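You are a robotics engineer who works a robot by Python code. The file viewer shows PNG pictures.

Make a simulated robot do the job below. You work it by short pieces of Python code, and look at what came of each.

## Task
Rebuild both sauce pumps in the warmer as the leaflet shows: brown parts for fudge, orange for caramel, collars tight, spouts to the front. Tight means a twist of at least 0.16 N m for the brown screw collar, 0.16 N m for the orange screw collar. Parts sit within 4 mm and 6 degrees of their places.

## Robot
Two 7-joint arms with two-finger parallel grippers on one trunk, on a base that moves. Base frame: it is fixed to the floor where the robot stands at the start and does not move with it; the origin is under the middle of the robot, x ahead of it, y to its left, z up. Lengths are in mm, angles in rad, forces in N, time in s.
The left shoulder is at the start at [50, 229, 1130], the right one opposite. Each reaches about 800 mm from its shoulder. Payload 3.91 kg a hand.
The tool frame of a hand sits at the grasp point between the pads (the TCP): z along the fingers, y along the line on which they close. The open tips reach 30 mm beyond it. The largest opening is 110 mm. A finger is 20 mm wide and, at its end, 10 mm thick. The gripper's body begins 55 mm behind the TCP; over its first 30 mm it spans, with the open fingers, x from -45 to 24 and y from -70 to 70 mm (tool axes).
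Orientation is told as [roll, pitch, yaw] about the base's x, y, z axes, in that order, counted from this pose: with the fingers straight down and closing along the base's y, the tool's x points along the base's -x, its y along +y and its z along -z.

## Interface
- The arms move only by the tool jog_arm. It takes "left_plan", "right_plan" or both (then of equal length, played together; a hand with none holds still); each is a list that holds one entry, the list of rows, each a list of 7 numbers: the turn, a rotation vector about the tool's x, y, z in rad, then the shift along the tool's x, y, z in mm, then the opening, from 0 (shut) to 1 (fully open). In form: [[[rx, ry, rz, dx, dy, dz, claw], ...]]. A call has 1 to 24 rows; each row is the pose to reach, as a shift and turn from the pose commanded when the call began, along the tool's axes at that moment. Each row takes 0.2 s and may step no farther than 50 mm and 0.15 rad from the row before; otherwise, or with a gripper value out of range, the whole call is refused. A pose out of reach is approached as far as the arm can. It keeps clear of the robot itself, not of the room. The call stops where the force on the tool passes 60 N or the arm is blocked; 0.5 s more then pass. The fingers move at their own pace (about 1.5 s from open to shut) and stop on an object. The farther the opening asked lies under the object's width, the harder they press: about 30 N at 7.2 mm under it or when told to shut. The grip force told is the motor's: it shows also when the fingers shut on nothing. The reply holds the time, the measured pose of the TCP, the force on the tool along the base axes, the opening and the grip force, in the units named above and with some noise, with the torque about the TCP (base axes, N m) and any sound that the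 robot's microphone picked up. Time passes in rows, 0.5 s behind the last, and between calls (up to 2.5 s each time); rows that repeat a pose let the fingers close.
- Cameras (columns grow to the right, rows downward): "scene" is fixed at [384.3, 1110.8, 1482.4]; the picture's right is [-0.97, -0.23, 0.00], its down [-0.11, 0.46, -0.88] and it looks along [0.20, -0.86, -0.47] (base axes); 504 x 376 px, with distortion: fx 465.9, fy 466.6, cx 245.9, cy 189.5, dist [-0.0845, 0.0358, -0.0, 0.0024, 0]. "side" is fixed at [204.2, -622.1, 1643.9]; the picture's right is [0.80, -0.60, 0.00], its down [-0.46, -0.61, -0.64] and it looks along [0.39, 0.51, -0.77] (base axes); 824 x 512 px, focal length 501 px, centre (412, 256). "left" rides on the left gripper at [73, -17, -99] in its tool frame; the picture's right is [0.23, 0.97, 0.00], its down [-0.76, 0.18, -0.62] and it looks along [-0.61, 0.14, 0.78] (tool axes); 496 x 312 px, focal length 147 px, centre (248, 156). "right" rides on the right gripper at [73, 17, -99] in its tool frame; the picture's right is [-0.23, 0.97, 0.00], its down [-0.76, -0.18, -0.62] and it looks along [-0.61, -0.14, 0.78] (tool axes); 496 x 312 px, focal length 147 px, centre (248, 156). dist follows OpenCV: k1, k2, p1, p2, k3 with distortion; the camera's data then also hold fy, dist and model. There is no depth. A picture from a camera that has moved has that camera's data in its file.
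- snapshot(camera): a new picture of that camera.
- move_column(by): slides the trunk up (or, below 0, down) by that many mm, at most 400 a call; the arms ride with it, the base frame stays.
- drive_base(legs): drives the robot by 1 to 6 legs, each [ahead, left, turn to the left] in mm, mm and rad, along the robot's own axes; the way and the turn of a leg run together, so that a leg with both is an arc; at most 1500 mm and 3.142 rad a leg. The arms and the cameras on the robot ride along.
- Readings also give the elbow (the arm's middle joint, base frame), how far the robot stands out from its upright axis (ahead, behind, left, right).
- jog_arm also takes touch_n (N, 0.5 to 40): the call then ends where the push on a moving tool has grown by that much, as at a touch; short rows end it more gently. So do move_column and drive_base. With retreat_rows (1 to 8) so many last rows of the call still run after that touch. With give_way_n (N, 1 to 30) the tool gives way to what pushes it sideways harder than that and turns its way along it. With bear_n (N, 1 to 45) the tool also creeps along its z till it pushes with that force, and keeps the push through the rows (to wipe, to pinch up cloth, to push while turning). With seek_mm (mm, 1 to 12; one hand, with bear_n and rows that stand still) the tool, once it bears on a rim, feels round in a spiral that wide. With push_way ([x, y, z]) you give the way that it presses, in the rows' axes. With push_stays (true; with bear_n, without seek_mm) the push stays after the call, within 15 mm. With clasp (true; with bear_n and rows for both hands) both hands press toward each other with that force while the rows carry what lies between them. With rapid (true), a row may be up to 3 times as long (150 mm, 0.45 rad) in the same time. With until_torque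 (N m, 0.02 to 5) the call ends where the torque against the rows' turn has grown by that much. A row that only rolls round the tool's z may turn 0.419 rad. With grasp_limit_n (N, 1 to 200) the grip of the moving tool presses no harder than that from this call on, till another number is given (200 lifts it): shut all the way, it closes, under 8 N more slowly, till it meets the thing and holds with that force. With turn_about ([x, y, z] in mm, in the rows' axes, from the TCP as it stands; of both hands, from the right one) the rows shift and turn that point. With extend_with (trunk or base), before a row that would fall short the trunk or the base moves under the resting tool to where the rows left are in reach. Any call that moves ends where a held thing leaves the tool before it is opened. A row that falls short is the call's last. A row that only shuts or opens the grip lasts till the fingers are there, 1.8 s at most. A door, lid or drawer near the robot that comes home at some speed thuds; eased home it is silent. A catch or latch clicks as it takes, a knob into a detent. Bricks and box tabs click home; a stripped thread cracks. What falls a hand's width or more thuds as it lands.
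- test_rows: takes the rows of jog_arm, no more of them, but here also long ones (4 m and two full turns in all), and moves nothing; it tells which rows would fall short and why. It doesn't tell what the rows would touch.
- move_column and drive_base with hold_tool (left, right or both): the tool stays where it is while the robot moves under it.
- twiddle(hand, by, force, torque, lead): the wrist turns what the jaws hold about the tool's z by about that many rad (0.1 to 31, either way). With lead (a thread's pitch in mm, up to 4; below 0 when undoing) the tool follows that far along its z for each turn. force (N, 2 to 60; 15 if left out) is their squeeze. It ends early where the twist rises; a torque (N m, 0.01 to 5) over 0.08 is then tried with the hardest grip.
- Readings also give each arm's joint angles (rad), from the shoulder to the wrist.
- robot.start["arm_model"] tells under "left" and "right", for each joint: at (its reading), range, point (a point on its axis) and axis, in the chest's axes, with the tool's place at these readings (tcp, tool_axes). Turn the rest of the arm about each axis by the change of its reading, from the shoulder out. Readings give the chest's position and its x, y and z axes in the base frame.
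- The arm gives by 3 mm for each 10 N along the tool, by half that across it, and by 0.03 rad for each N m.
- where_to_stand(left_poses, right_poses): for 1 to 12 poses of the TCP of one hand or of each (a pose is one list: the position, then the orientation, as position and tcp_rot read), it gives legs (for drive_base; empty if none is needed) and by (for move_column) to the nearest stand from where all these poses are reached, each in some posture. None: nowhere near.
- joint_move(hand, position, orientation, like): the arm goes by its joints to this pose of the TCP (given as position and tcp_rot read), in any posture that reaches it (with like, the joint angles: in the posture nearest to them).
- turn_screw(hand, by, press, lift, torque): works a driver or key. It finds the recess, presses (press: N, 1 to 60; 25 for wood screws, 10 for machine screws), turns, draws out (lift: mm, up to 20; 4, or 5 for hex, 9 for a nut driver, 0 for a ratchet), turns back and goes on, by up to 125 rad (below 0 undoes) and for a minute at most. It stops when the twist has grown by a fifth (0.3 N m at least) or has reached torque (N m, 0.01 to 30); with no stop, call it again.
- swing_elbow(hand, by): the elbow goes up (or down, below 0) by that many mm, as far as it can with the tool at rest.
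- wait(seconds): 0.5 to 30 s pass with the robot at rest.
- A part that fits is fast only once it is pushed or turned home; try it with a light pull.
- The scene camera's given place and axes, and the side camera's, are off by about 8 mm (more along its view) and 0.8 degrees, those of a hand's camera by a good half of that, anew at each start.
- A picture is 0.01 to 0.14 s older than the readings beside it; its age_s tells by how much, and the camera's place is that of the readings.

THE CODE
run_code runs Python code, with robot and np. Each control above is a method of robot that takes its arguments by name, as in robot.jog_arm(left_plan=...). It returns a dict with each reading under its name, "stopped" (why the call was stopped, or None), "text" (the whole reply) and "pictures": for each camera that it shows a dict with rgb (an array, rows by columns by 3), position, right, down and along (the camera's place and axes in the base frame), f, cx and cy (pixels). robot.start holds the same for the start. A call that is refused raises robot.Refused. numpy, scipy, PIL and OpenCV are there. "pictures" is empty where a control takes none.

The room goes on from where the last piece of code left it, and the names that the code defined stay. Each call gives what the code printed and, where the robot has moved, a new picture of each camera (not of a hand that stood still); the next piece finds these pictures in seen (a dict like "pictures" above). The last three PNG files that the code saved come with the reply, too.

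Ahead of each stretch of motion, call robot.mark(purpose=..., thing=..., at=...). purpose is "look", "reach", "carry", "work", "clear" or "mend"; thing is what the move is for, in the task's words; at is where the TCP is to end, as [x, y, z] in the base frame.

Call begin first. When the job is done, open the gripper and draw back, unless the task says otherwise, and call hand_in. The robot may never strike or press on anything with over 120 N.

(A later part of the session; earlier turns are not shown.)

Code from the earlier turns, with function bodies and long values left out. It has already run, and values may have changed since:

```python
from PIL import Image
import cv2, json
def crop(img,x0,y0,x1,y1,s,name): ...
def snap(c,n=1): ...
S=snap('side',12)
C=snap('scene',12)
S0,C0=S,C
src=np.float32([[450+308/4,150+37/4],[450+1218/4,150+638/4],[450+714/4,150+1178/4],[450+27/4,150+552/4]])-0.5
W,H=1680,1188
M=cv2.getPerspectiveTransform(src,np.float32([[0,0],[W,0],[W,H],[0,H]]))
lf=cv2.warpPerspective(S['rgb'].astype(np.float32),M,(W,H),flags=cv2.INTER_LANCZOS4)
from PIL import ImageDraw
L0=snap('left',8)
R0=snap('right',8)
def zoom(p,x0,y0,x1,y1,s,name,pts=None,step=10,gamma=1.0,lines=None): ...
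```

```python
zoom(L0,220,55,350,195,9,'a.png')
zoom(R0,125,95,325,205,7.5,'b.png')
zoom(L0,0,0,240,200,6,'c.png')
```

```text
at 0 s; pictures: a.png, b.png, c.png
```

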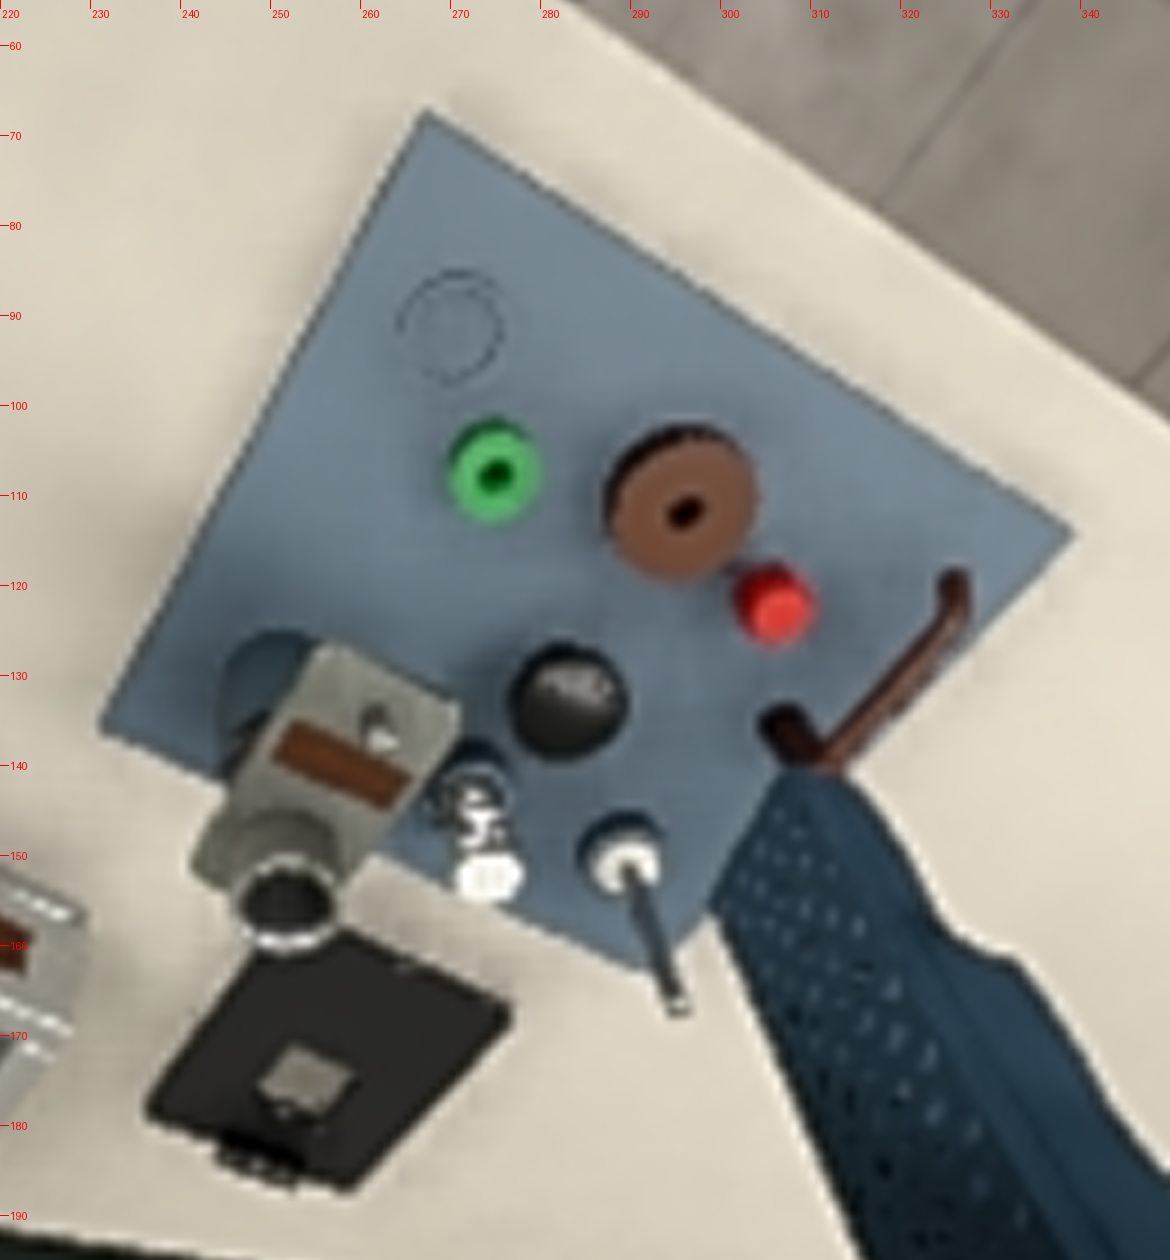

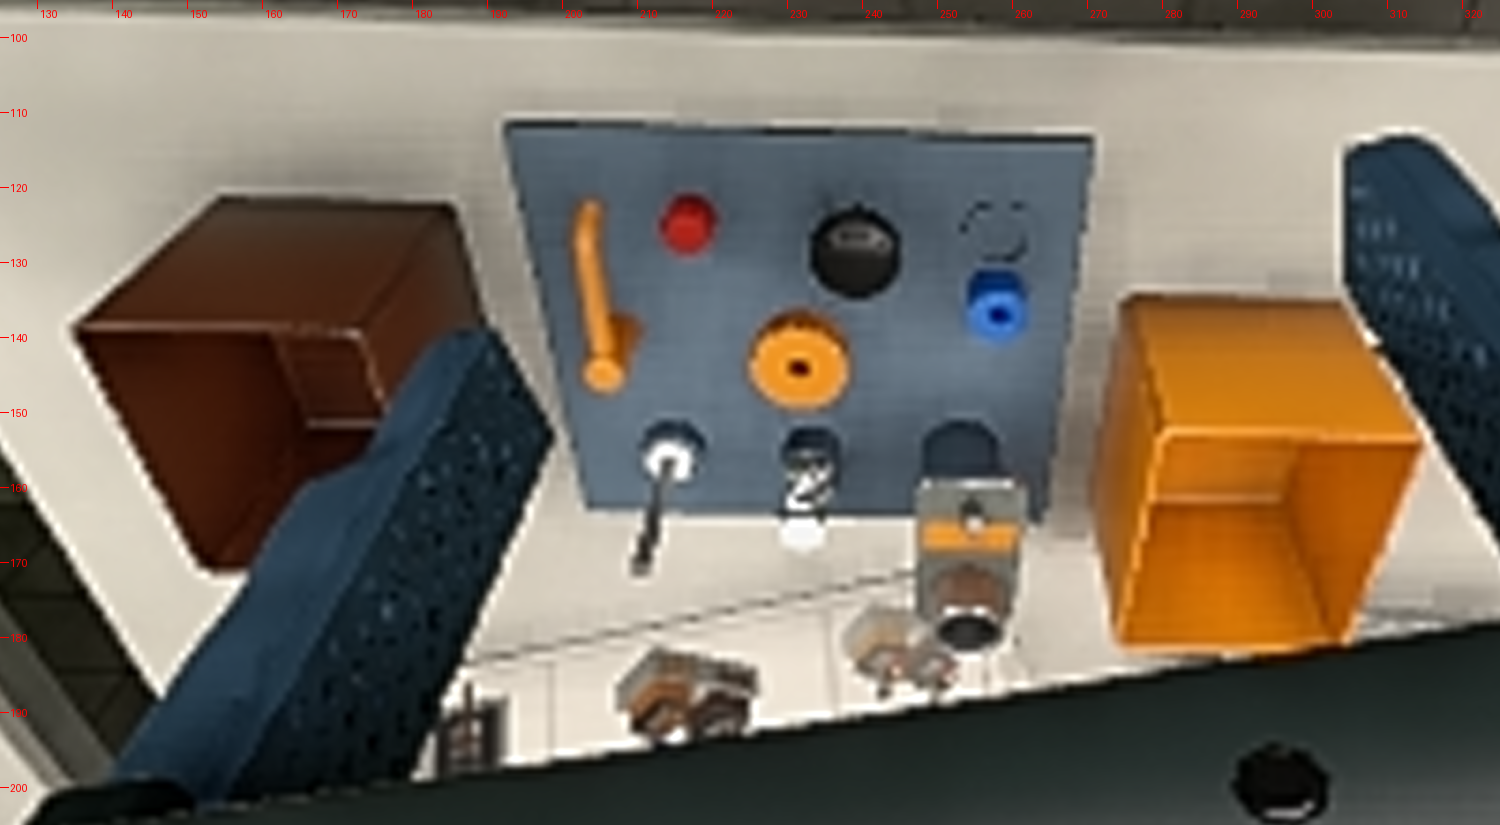

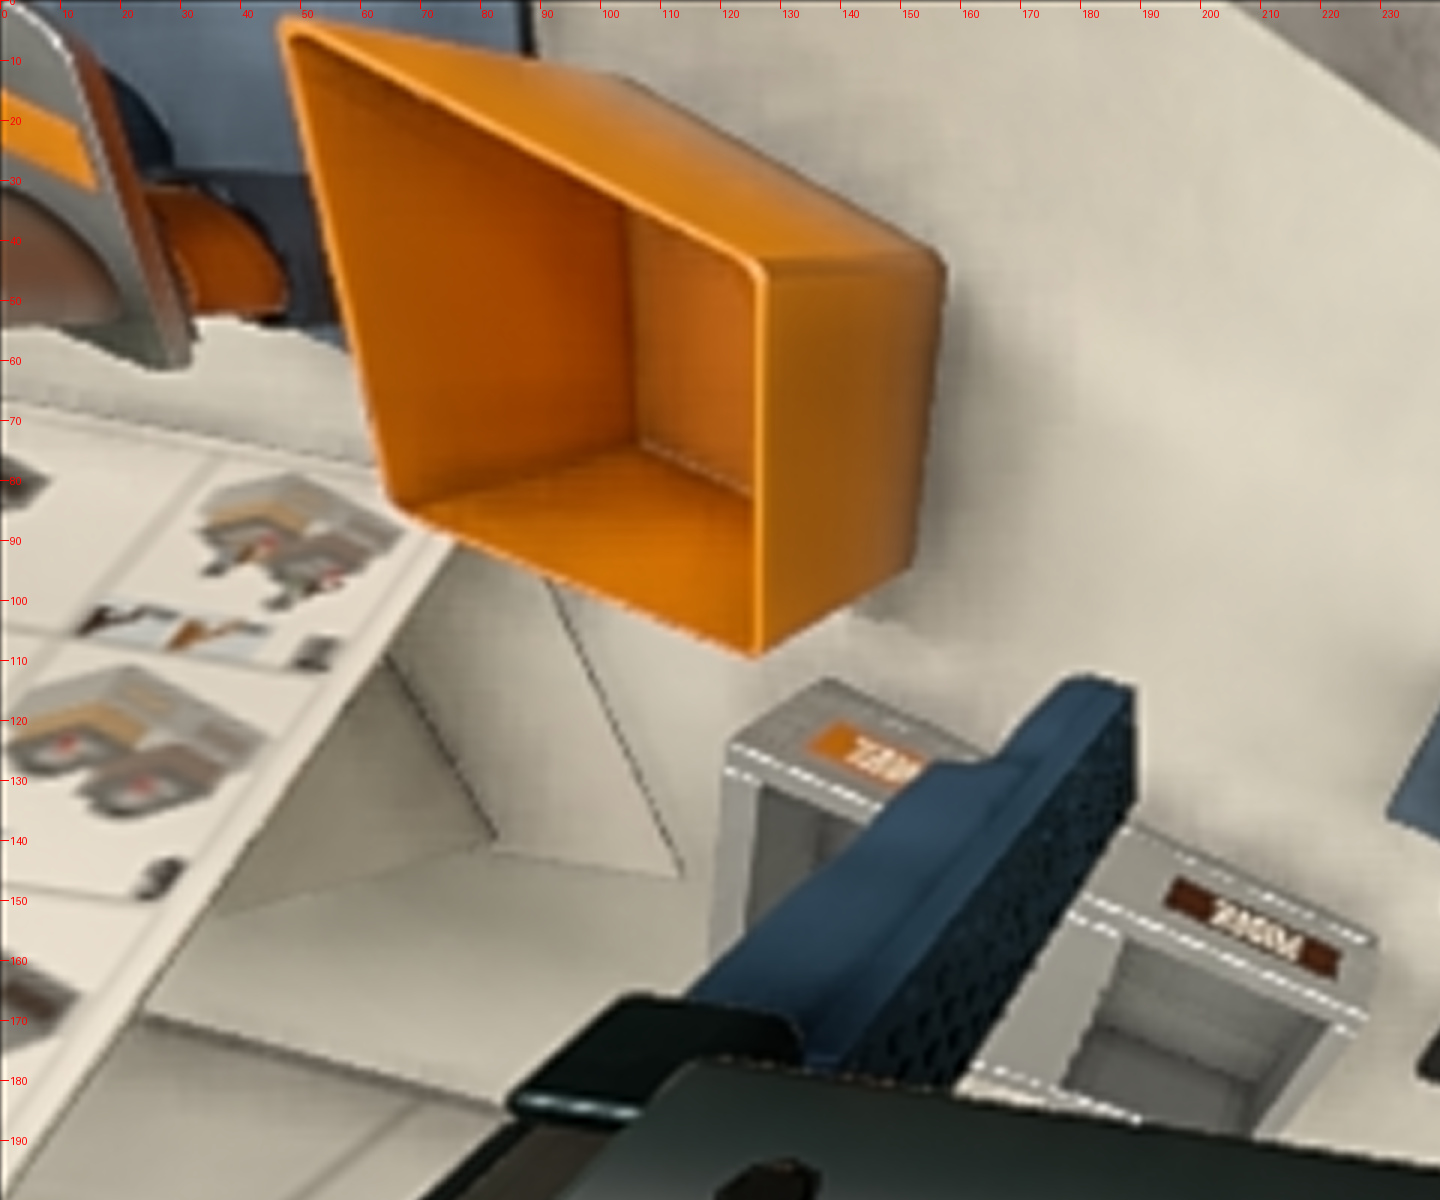

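```python
from scipy.spatial.transform import Rotation as Rot
from scipy.optimize import least_squares
np.set_printoptions(precision=1,suppress=True,linewidth=170)
CAL={k:np.zeros(6) for k in('scene','side','left','right')}
def campose(p,cal=None):
    c=(CAL if cal is None else cal)[p['cam']]
    R=np.array([p['right'],p['down'],p['along']],float).T
    u,_,vt=np.linalg.svd(R); R=u@vt
    return np.array(p['position'],float)+R@c[:3], R@Rot.from_rotvec(c[3:]).as_matrix()
def proj(p,X,cal=None):
    o,R=campose(p,cal); q=(np.atleast_2d(np.array(X,float))-o)@R
    x=q[:,0]/q[:,2]; y=q[:,1]/q[:,2]
    if 'dist' in p:
        k1,k2,p1,p2,k3=p['dist']; r2=x*x+y*y; g=1+k1*r2+k2*r2*r2+k3*r2**3
        x,y=x*g+2*p1*x*y+p2*(r2+2*x*x), y*g+p1*(r2+2*y*y)+2*p2*x*y
    return np.c_[p['f']*x+p['cx'],p.get('fy',p['f'])*y+p['cy']]
def ray(p,uv,cal=None):
    o,R=campose(p,cal)
    x=(uv[0]-p['cx'])/p['f']; y=(uv[1]-p['cy'])/p.get('fy',p['f'])
    if 'dist' in p:
        x,y=cv2.undistortPoints(np.array([[[x,y]]],float),np.eye(3),np.array(p['dist'],float))[0,0]
    d=R@np.array([x,y,1.]); return o,d/np.linalg.norm(d)
def atz(p,uv,z):
    o,d=ray(p,uv); return o+d*(z-o[2])/d[2]
def tri(obs):
    A=np.zeros((3,3)); b=np.zeros(3)
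    for p,uv in obs:
        o,d=ray(p,uv); Q=np.eye(3)-np.outer(d,d); A+=Q; b+=Q@o
    return np.linalg.solve(A,b)
_snap=snap
def snap(c,n=1):
    p=_snap(c,n); p['cam']=c; p.pop('all'); return p
S0['cam']='side';C0['cam']='scene';L0['cam']='left';R0['cam']='right'
V={'S0':S0,'C0':C0,'L0':L0,'R0':R0}
OBS={}
def add(v,d):
    for k,uv in d.items(): OBS.setdefault(k,{})[v]=uv
add('S0',dict(t1FL=(282.8,144.6),t1BL=(353.8,127.6),t1BR=(382.0,179.2),t1FR=(304.3,200.3),green=(321.8,173.0),col1=(309.3,161.1),red1=(309.3,149.3),pl1=(340.4,114.6),body1=(355.5,135.0),sp1=(316.1,132.0),ring1=(316.4,186.5),stud1=(337.3,143.8),
 blue=(383.0,307.8),col2=(414.4,338.2),spr2=(442.4,314.8),pl2=(458.2,336.6),sp2=(426.2,369.2),body2=(427.6,268.6),t2BR=(489.0,374.6),
 ojFL=(357.6,229.6),ojBL=(411.0,213.4),ojBR=(430,246),ojFR=(374,264),bjFL=(412,399),bjBL=(478.6,373.2),bjBR=(508.4,427.4),bjFR=(437.4,458),
 wFL=(403.9,145.2),wBL=(460.6,133.7),wFR=(444.4,223.9),w1FL=(411.7,148.0),w1BL=(456.9,138.1),w1BR=(473.3,163.8),w1FR=(425.6,174.2),w2FL=(432.0,187.6),w2BL=(480.9,176.1),w2BR=(499.8,205.9),w2FR=(448.6,218.7)))
add('C0',dict(t1FL=(235.4,330.4),t1BL=(156.0,299.5),t1FR=(282.6,268.5),green=(246.75,269.9),col1=(242.5,283.75),red1=(228.5,292.75),pl1=(182.5,260.9),body1=(215.1,219.1),sp1=(206.1,291.0),ring1=(261.25,270.5),spr1=(200.1,254.5),
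 blue=(314.0,189.1),col2=(313.9,177.6),pl2=(305.5,148.7),sp2=(325.0,162.7),body2=(289.4,154.3),red2=(337.1,175.9),t2FL=(330.5,205.3),t2FR=(353.2,175.5),ring2=(321.9,196.6),
 ojFL=(293.9,188.8),ojBL=(255,180),ojFR=(307,174.8),bjFL=(347.9,144.5),bjBL=(314.8,138.6),bjBR=(324.3,130.5),
 wFL=(180.3,224.0),wBL=(136.5,209),wFR=(239.8,181.5),w1BL=(144.5,208.2),w1BR=(169,193.2),w1FR=(203.3,203.3),w1FL=(179,220.3),w2BL=(180.5,186),w2BR=(200.7,173.2),w2FR=(234,182.6),w2FL=(213.2,196.2)))
add('L0',dict(t1FR=(267.4,67.2),t1FL=(339.6,114.4),t1BR=(231.0,136.0),t1BL=(292.2,163.6),green=(275.0,107.8),col1=(296.1,111.9),red1=(306.7,123.0),pl1=(295.4,166.6),body1=(251.9,155.3),spr1=(274.2,152.4),ring1=(270.1,91.3),stud1=(262.4,137.0),
 ojFR=(46.7,3.7),ojFL=(128,43.7),ojBL=(127,110.3),ojBR=(64.7,84.2),wFR=(120.8,124.2),wFL=(228.7,169.7)))
add('R0',dict(t2FR=(192.2,111.9),t2FL=(271.0,114.1),t2BR=(203.1,163.0),blue=(258.1,136.9),col2=(231.5,144.1),red2=(216.7,125.7),pl2=(210.3,170.7),spr2=(231.9,166.2),body2=(254.2,179.0),sp2=(205.4,145),ring2=(257.7,125.9),
 ojFR=(279.7,152.3),ojFL=(314.7,153.4),ojBR=(273.7,181),bjFR=(134.3,138.6),bjFL=(173.3,139.1),bjBR=(152.3,171.4)))
KNOWN=[]  # (view, X, uv, sigma_px)
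SAMEZ=[['t1FL','t1BL','t1BR','t1FR','t2FL','t2FR','t2BR'],['ojFL','ojBL','ojBR','ojFR','bjFL','bjBL','bjBR','bjFR'],['wFL','wBL','wFR','w1FL','w1BL','w1BR','w1FR','w2FL','w2BL','w2BR','w2FR']]
PT={}
def BA(show=True):
    names=[k for k in OBS if len(OBS[k])>=2]; cams=list(CAL)
    X0=np.array([tri([(V[v],uv) for v,uv in OBS[k].items()]) for k in names]); idx={k:i for i,k in enumerate(names)}
    byv={}
    for k in names:
        for v,uv in OBS[k].items(): byv.setdefault(v,[]).append((idx[k],uv[0],uv[1],uv[2] if len(uv)>2 else (1.0 if k[1]=='j' else 0.4)))
    byv={v:np.array(a) for v,a in byv.items()}
    def f(x):
        cal={c:x[6*i:6*i+6]*[1,1,1,.001,.001,.001] for i,c in enumerate(cams)}; X=x[24:].reshape(-1,3); r=[]
        for v,a in byv.items(): r.append(((proj(V[v],X[a[:,0].astype(int)],cal)-a[:,1:3])/a[:,3:4]).ravel())
        for v,Xk,uv,sg in KNOWN: r.append((proj(V[v],Xk,cal)[0]-uv)/sg)
        for c in cams:
            s=1 if c in('scene','side') else .55
            r.append(cal[c]/(np.array([5,5,9,.009,.009,.009])*s))
        for g in SAMEZ:
            z=X[[idx[k] for k in g if k in idx],2]; r.append((z-z.mean())/0.5)
        return np.concatenate(r)
    x0=np.r_[np.concatenate([CAL[c]*[1,1,1,1000,1000,1000] for c in cams]),X0.ravel()]
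    s=least_squares(f,x0,loss='soft_l1',f_scale=1.5)
    for i,c in enumerate(cams): CAL[c]=s.x[6*i:6*i+6]*[1,1,1,.001,.001,.001]; print(c,s.x[6*i:6*i+6])
    X=s.x[24:].reshape(-1,3)
    for k in names:
        PT[k]=X[idx[k]]
        if show: print(k,PT[k],' '.join(f"{v}:{np.linalg.norm(proj(V[v],PT[k])[0]-uv[:2]):.1f}" for v,uv in OBS[k].items()))
    print('cost',s.cost,len(s.fun))
BA()
```

```text
scene [ 0.6  0.9 -0.  11.2 -5.7 10.3]
side [-2.   0.7 -4.4 -4.7 -2.8  1. ]
left [-1.6  0.1  4.2  3.5  0.3 -0.6]
right [ 1.2  0.2 -3.5 -1.   1.5 -0.3]
t1FL [572.  447.8 808.8] S0:0.0 C0:0.2 L0:0.3
t1BL [763.7 396.7 808.7] S0:0.1 C0:0.1 L0:0.3
t1BR [704.8 175.7 808.7] S0:0.0 L0:0.0
t1FR [513.1 226.5 808.7] S0:0.3 C0:0.1 L0:0.2
green [590.1 269.8 823.9] S0:0.1 C0:0.0 L0:0.1
col1 [586.8 324.4 827.1] S0:0.2 C0:0.0 L0:0.2
red1 [608.2 363.2 829.3] S0:0.1 C0:0.0 L0:0.1
pl1 [708.4 359.3 893.9] S0:0.1 C0:0.1 L0:0.2
body1 [673.4 228.8 925. ] S0:0.1 C0:0.3 L0:0.1
sp1 [648.2 391.  849.1] S0:0.1 C0:0.1
ring1 [559.8 248.2 811.1] S0:0.2 C0:0.3 L0:0.4
stud1 [629.2 241.3 912.2] S0:0.1 L0:0.1
blue [ 480.6 -152.9  831.2] S0:0.0 C0:0.0 R0:0.0
col2 [ 490.2 -241.6  826.8] S0:0.0 C0:0.1 R0:0.0
spr2 [ 545.7 -253.4  869.8] S0:0.0 R0:0.1
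pl2 [ 528.8 -315.6  893.3] S0:0.0 C0:0.1 R0:0.1
sp2 [ 461.5 -313.7  849.5] S0:0.1 C0:0.2 R0:0.1
body2 [ 563.2 -185.3  924.3] S0:0.1 C0:0.2 R0:0.0
t2BR [ 559.1 -374.9  808.7] S0:0.0 R0:0.1
ojFL [523.5  -6.1 901. ] S0:0.4 C0:0.3 L0:0.8 R0:0.7
ojBL [637.4 -35.2 901. ] S0:0.2 C0:0.5 L0:0.2
ojBR [ 611.7 -130.2  901. ] S0:0.7 L0:0.5 R0:0.0
ojFR [ 500.6 -100.4  901. ] S0:0.3 C0:0.6 L0:0.4 R0:0.3
bjFL [ 395.3 -360.6  901. ] S0:0.1 C0:0.4 R0:0.1
bjBL [ 507.6 -390.5  901.1] S0:0.2 C0:0.4
bjBR [ 484.1 -483.7  901. ] S0:0.2 C0:0.7 R0:0.1
bjFR [ 371.1 -454.7  901.1] S0:0.1 R0:0.4
wFL [781.  185.9 871. ] S0:0.1 C0:0.4 L0:0.4
wBL [922.8 137.6 870.6] S0:0.0 C0:0.0
wFR [693.1 -79.4 870.7] S0:0.2 C0:0.1 L0:0.3
w1FL [790.7 166.9 870.5] S0:0.2 C0:0.1
w1BL [903.5 129.2 870.7] S0:0.0 C0:0.0
w1BR [871.9  31.7 870.4] S0:0.2 C0:0.4
w1FR [757.9  69.6 870.7] S0:0.1 C0:0.1
w2FL [742.5  25.4 870.6] S0:0.2 C0:0.2
w2BL [855.2 -13.6 870.9] S0:0.4 C0:0.3
w2BR [ 824.2 -110.2  870.6] S0:0.1 C0:0.1
w2FR [709.5 -72.5 870.5] S0:0.2 C0:0.6
spr1 [691.5 296.6 869.9] C0:0.0 L0:0.0
red2 [ 417.5 -264.2  829. ] C0:0.2 R0:0.2
t2FL [ 426.2 -103.3  808.8] C0:0.2 R0:0.2
t2FR [ 367.9 -323.9  808.7] C0:0.3 R0:0.3
ring2 [ 454.7 -148.1  810.7] C0:0.1 R0:0.1
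cost 14.39629379607759 270
at 0 s; pictures: none, as the robot has not moved
```

```python
th=np.radians(-14.9); U=np.array([np.cos(th),np.sin(th),0]); T=np.array([-np.sin(th),np.cos(th),0])
def uv_(X): return np.array([X@U,X@T,X[2]])
zoom(C0,250,100,504,376,4.5,'a.png',step=20,gamma=0.6)
zoom(S0,0,150,450,512,3,'b.png',step=20,gamma=0.6)
zoom(R0,0,0,496,200,3,'c.png',step=20,gamma=0.6)
for n,uv in dict(FL=(105+381/8,205+625/8),BL=(105+72/8,205+490/8),BR=(105+295/8,205+322/8),FR=(105+598/8,205+435/8)).items(): X=atz(C0,uv,815); print('lid1',n,X,uv_(X))
for n,uv in dict(FL=(360+88/9,110+180/9),BL=(360+470/9,110+90/9),FR=(360+200/9,110+380/9)).items(): X=atz(S0,uv,815); print('lid1 side',n,X,uv_(X))
for n,uv in dict(BL=(125+120/10,160+262/10),BR=(125+315/10,160+135/10),FR=(125+590/10,160+203/10)).items(): X=atz(C0,uv,815); print('lid2',n,X,uv_(X))
for uv in [(105+1165/8,205+1080/8),(105+1480/8,205+660/8)]: X=atz(C0,uv,805); print('edge',X,uv_(X))
for n,a,b in [('TL',(450+308/4,150+37/4),(100+520/4.5,60+205/4.5)),('TR',(450+1218/4,150+638/4),(100+642/4.5,60+58/4.5))]:
    X=tri([(S0,a),(C0,b)]); print('leaflet',n,X,uv_(X))
for n,a in [('BL',(450+27/4,150+552/4)),('BR',(450+714/4,150+1178/4))]:
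    X=atz(S0,a,807); print('leaflet',n,X,uv_(X))
```

```text
lid1 FL [789.3 353.5 815. ] [671.8 544.6 815. ]
lid1 BL [905.7 315.9 815. ] [794.  538.2 815. ]
lid1 BR [877.4 218.2 815. ] [791.8 436.5 815. ]
lid1 FR [761.1 253.9 815. ] [670.2 441.  815. ]
lid1 side FL [788.1 353.7 815. ] [670.6 544.4 815. ]
lid1 side BL [907.5 320.3 815. ] [794.6 542.9 815. ]
lid1 side FR [761.  255.3 815. ] [669.8 442.4 815. ]
lid2 BL [1034.3  -86.9  815. ] [1021.9  182.   815. ]
lid2 BR [1010.2 -187.9  815. ] [1024.5   78.1  815. ]
lid2 FR [ 901.  -158.4  815. ] [911.4  78.6 815. ]
edge [537.1 462.6 805. ] [400.1 585.1 805. ]
edge [486.2 287.7 805. ] [395.9 403.1 805. ]
leaflet TL [ 789.7 -181.  1064.5] [ 809.6   28.2 1064.5]
leaflet TR [ 809.  -599.3 1064.8] [ 935.8 -371.1 1064.8]
leaflet BL [ 638.5 -190.5  807. ] [666.1 -20.  807. ]
leaflet BR [ 659.1 -606.5  807. ] [ 792.9 -416.7  807. ]
at 0 s; pictures: a.png, b.png, c.png
```

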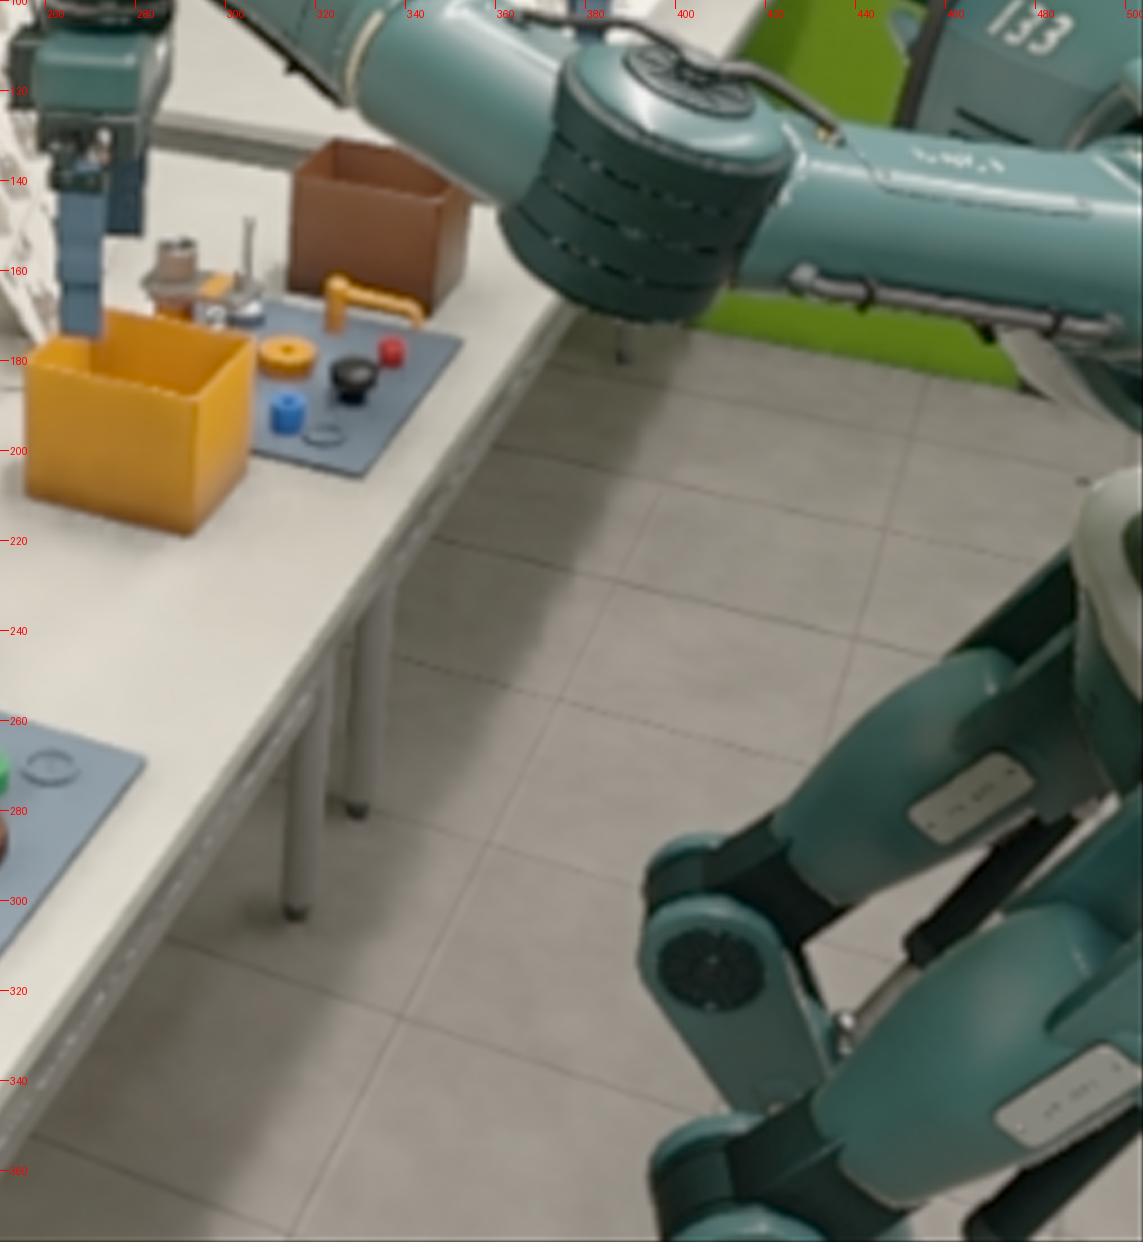

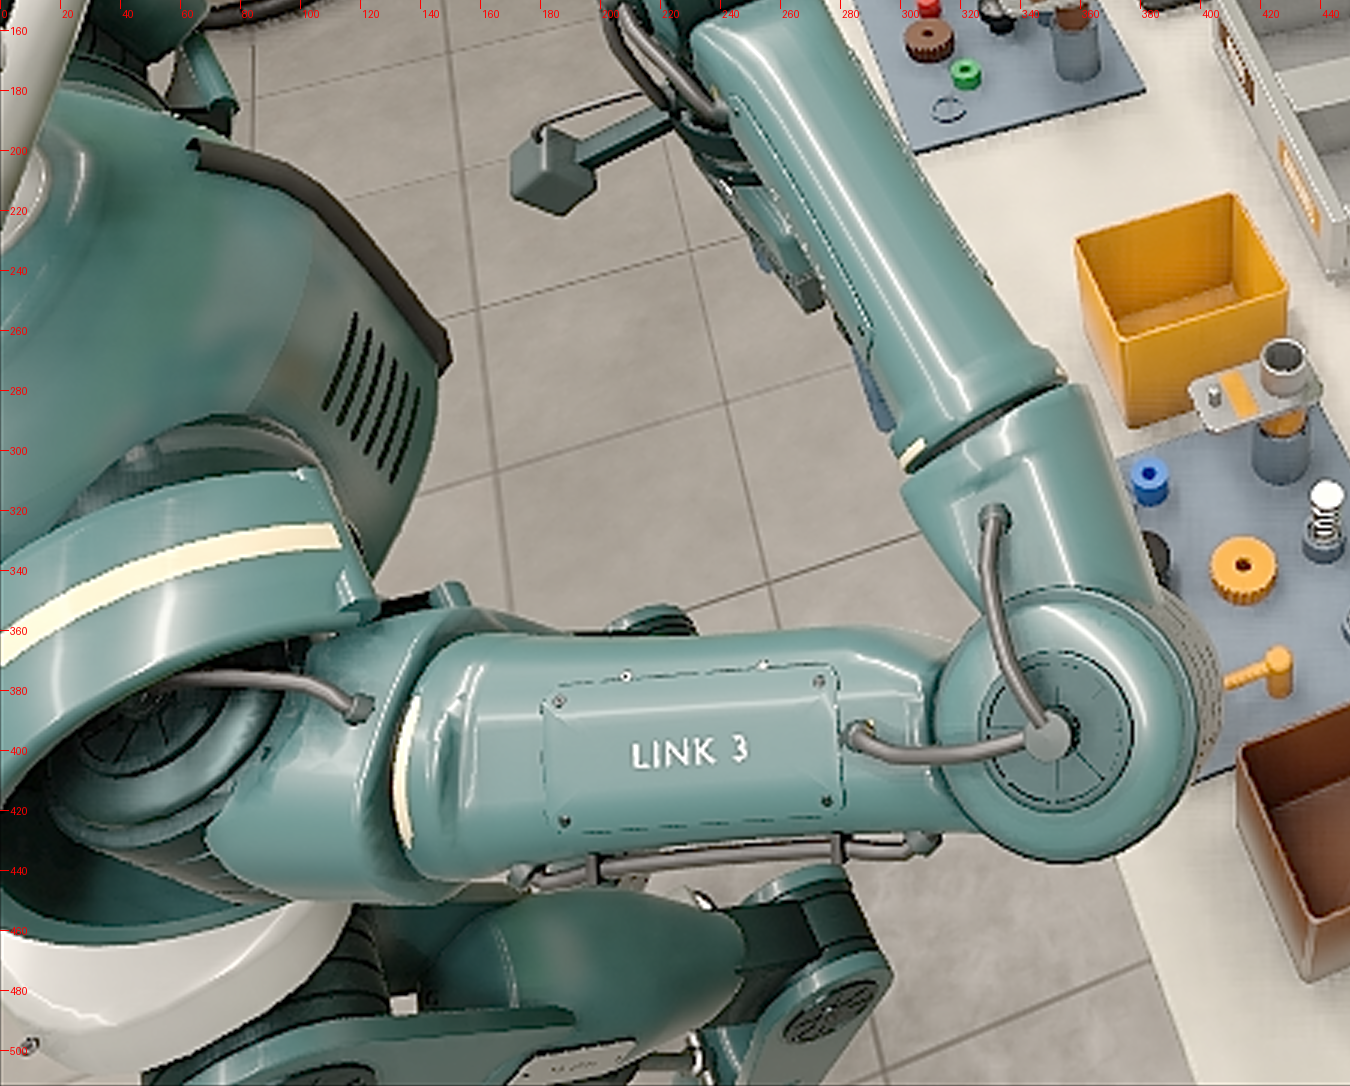

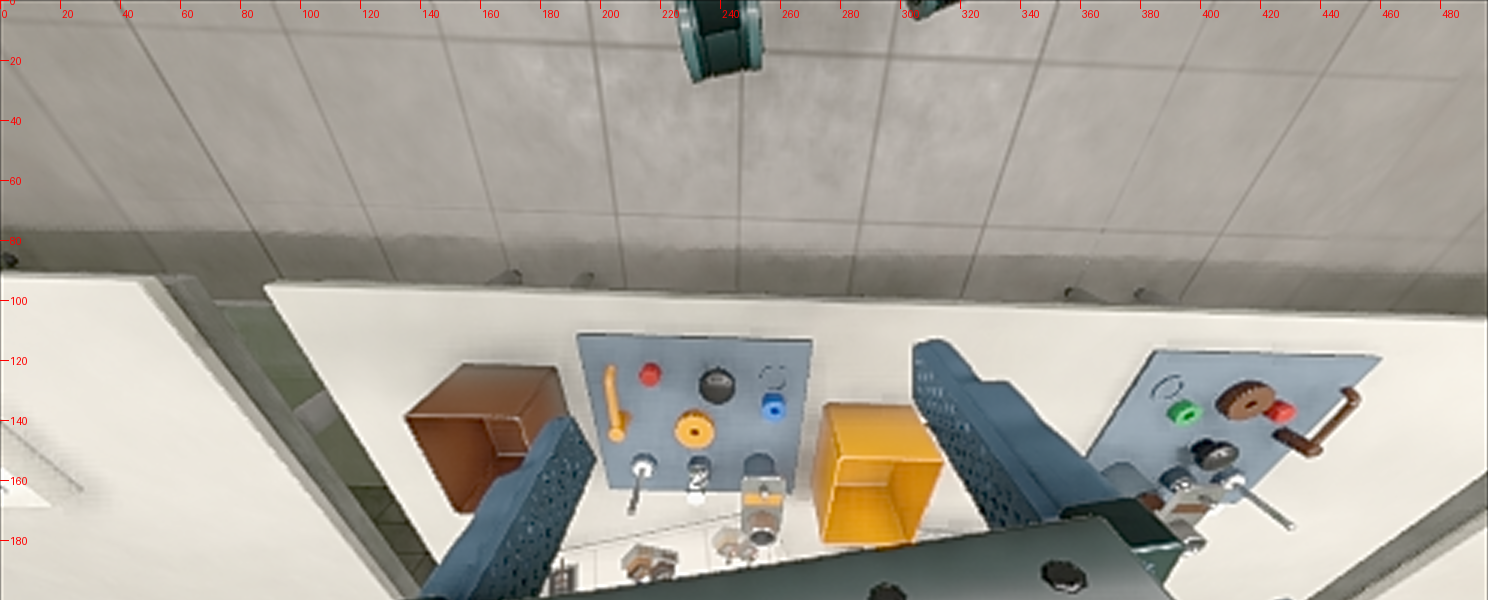

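```python
def aty(p,uv,y):
    o,d=ray(p,uv); return o+d*(y-o[1])/d[1]
for uv in [(315.8,303),(329.3,280)]: X=atz(C0,uv,0); print('leg',X,uv_(X))
for uv in [(172,91),(196,92),(357,97),(380,98)]: X=atz(R0,uv,0); print('leg',X,uv_(X))
print('knee',aty(C0,(391.5,313),-60),aty(S0,(297,474),-150), tri([(C0,(393,298)),(R0,(240,24))]))
print('chest',aty(S0,(150,270),0),aty(S0,(145,290),-40),aty(C0,(450,133),0),aty(C0,(449,125),0))
print('pelvis',aty(C0,(488,215),0),aty(C0,(488,235),0),aty(S0,(117,452),-60), aty(C0,(472,175),0))
for uv in [(88,95),(140,190)]: X=atz(R0,uv,805); print('table r',X,uv_(X))
for uv in [(250,94),(465,50),(808,418),(640,511)]: X=atz(S0,uv,805); print('table',X,uv_(X))
AM=robot.start['arm_model']
def fk(hand,q,full=False):
    m=AM[hand]; R=np.eye(3); t=np.zeros(3); pts=[]; axs=[]
    for a,p,q0,qi in zip(m['axis'],m['point'],m['at'],q):
        a=np.array(a)/np.linalg.norm(a); p=np.array(p,float)
        pts.append(R@p+t); axs.append(R@a)
        Ri=Rot.from_rotvec(a*(qi-q0)).as_matrix()
        t=R@(p-Ri@p)+t; R=R@Ri
    P_=R@np.array(m['tcp'])+t; Rt=R@np.array(m['tool_axes']).T
    return (P_,Rt,np.array(pts),np.array(axs)) if full else (P_,Rt)
for h in('left','right'):
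    q=np.array(AM[h]['at']); 
    for e in (0.035,0.3,0.6,0.9):
        q[3]=e; _,_,pts,_=fk(h,q,True); print(h,e,np.linalg.norm(pts[5]-pts[1]))
Rdown=np.diag([-1.,1,-1])
def RT(yaw=0,pitch=0,roll=0): return Rot.from_euler('xyz',[roll,pitch,yaw]).as_matrix()@Rdown
def rpy(R): return Rot.from_matrix(R@Rdown.T).as_euler('xyz')
print(robot.where_to_stand(right_poses=[[1020,-135,840,0,0,-0.26]]))
```

```text
leg [ 472.5 -605.3    0. ] [ 612.3 -463.5    0. ]
leg [ 424.1 -791.8    0. ] [ 613.4 -656.1    0. ]
leg [ 421. -782.    0.] [ 607.9 -647.5    0. ]
leg [ 470.5 -601.8   -0. ] [ 609.4 -460.5   -0. ]
leg [799.7 646.1   0. ] [606.7 830.    0. ]
leg [850.5 829.8   0. ] [ 608.5 1020.6    0. ]
knee [208.1 -60.  472.9] [ 195.6 -150.   347.5] [ 196.1 -149.3  460.3]
chest [ 162.3    0.  1039.8] [ 144.3  -40.  1046.6] [ 156.2    0.  1093.4] [ 161.8    0.  1112.9]
pelvis [ 26.3   0.  884.2] [ 13.6   0.  825.9] [-43.9 -60.  727.9] [ 86.3   0.  990.3]
table r [ 262.1 -579.6  805. ] [ 402.4 -492.7  805. ]
table r [ 646.  -714.4  805. ] [ 808.  -524.3  805. ]
table [608.4 727.6 805. ] [400.9 859.6 805. ]
table [1287.6  535.8  805. ] [1106.5  848.9  805. ]
table [ 942.9 -763.   805. ] [1107.4 -494.9  805. ]
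table [ 591.4 -681.1  805. ] [ 746.7 -506.1  805. ]
left 0.035 610.5536256379656
left 0.3 609.0858979847666
left 0.6 594.5508564031412
left 0.9 566.6674833454931
right 0.035 610.595959872207
right 0.3 609.1280851297895
right 0.6 594.5920096510577
right 0.9 566.7067064391175
{'stopped': None, 'text': 'legs: None\nby: None', 'legs': None, 'by': None, 'pictures': {}}
at 0 s; pictures: scene, side
```

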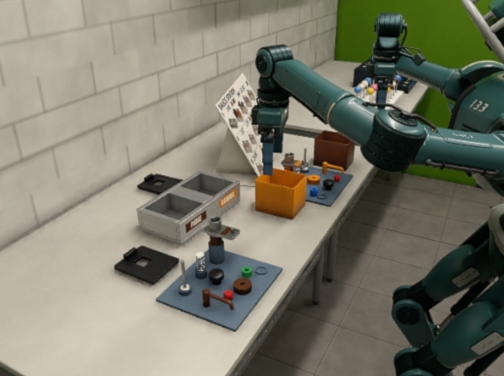

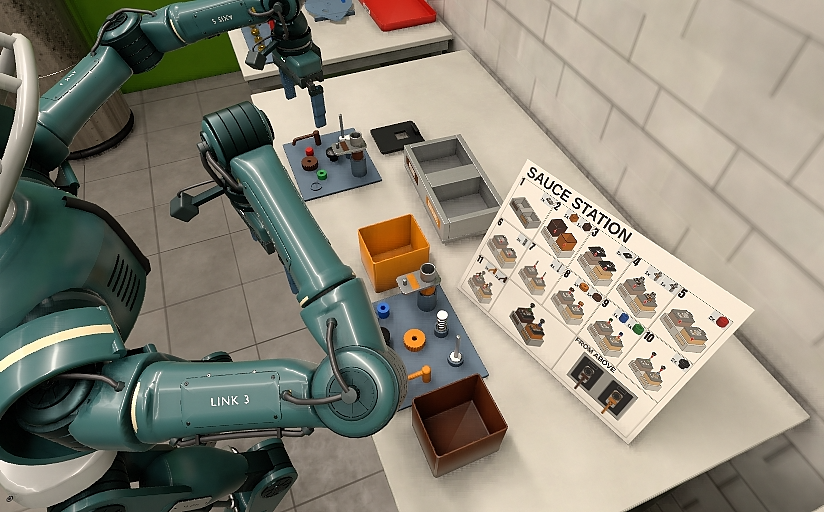

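```python
def W(u,v,z): return u*U+v*T+np.array([0,0,z])
def ortho(p,c,z,half=(80,80),s=5,yaw=th,gamma=1.0,grid=10,circles=None,rects=None):
    # top view centred on c (base xy); up = ahead (yaw), left = left
    e1=np.array([np.cos(yaw),np.sin(yaw),0]); e2=np.array([-np.sin(yaw),np.cos(yaw),0])
    H_,W_=int(2*half[0]*s),int(2*half[1]*s)
    a=half[0]-(np.arange(H_)+.5)/s; b=half[1]-(np.arange(W_)+.5)/s
    A,B=np.meshgrid(a,b,indexing='ij')
    X=np.array([c[0],c[1],z])+A[...,None]*e1+B[...,None]*e2
    q=proj(p,X.reshape(-1,3)).reshape(H_,W_,2).astype(np.float32)-0.5
    img=np.clip(np.asarray(p['rgb'],float),0,255); img=255*(img/255)**gamma
    out=cv2.remap(img.astype(np.float32),q[...,0],q[...,1],cv2.INTER_CUBIC)
    im=Image.fromarray(np.clip(out,0,255).astype(np.uint8)); d=ImageDraw.Draw(im)
    for g in range(-int(half[0]//grid)*grid,int(half[0])+1,grid):
        y=(half[0]-g)*s; d.line([(0,y),(6,y)],fill=(255,0,0)); d.text((8,y-5),str(g),fill=(255,0,0))
    for g in range(-int(half[1]//grid)*grid,int(half[1])+1,grid):
        x=(half[1]-g)*s; d.line([(x,0),(x,6)],fill=(255,0,0)); d.text((x-6,8),str(g),fill=(255,0,0))
    cx,cy=half[1]*s,half[0]*s
    d.line([(cx-5,cy),(cx+5,cy)],fill=(255,0,255)); d.line([(cx,cy-5),(cx,cy+5)],fill=(255,0,255))
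    for (a0,b0,r) in (circles or []): d.ellipse([cx-(b0+r)*s,cy-(a0+r)*s,cx-(b0-r)*s,cy-(a0-r)*s],outline=(0,255,255))
    for (a0,b0,ha,hb) in (rects or []): d.rectangle([cx-(b0+hb)*s,cy-(a0+ha)*s,cx-(b0-hb)*s,cy-(a0-ha)*s],outline=(0,255,255))
    return im
def tile(ims,name,cols=None):
    cols=cols or len(ims); rows=-(-len(ims)//cols); w=max(i.width for i in ims); h=max(i.height for i in ims)
    o=Image.new('RGB',(w*cols,h*rows))
    for k,i in enumerate(ims): o.paste(i,((k%cols)*w,(k//cols)*h))
    o.save(name)
tile([ortho(p,W(732,491,0),815,(80,65),4,gamma=.5,rects=[(0,0,60,50)]) for p in (S0,C0,L0)]+[ortho(C0,W(965,130,0),815,(80,65),4,gamma=.5,rects=[(0,0,60,50)])]+[ortho(p,W(732,491,0),830,(80,65),4,gamma=.5) for p in (S0,C0)],'a.png',3)
oj=np.mean([PT[k] for k in('ojFL','ojBL','ojBR','ojFR')],0); bj=np.mean([PT[k] for k in('bjFL','bjBL','bjBR','bjFR')],0)
print(oj,bj)
tile([ortho(p,oj,901,(70,60),3.5,rects=[(0,0,58,48)]) for p in (S0,C0,L0,R0)]+[ortho(p,bj,901,(70,60),3.5,gamma=.6,rects=[(0,0,58,48)]) for p in (S0,C0,R0)],'b.png',4)
wc=np.mean([PT[k] for k in PT if k[:2] in('w1','w2')],0); wy=np.radians(-18.5); print(wc)
tile([ortho(p,wc,870.6,(90,155),4,yaw=wy,rects=[(0,75,60,50),(0,-75,60,50),(0,0,75,140)]) for p in (S0,C0)],'c.png',1)
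```

```text
[568.3 -68.  901. ] [ 439.5 -422.3  901. ]
[806.9  28.3 870.6]
at 0 s; pictures: a.png, b.png, c.png
```

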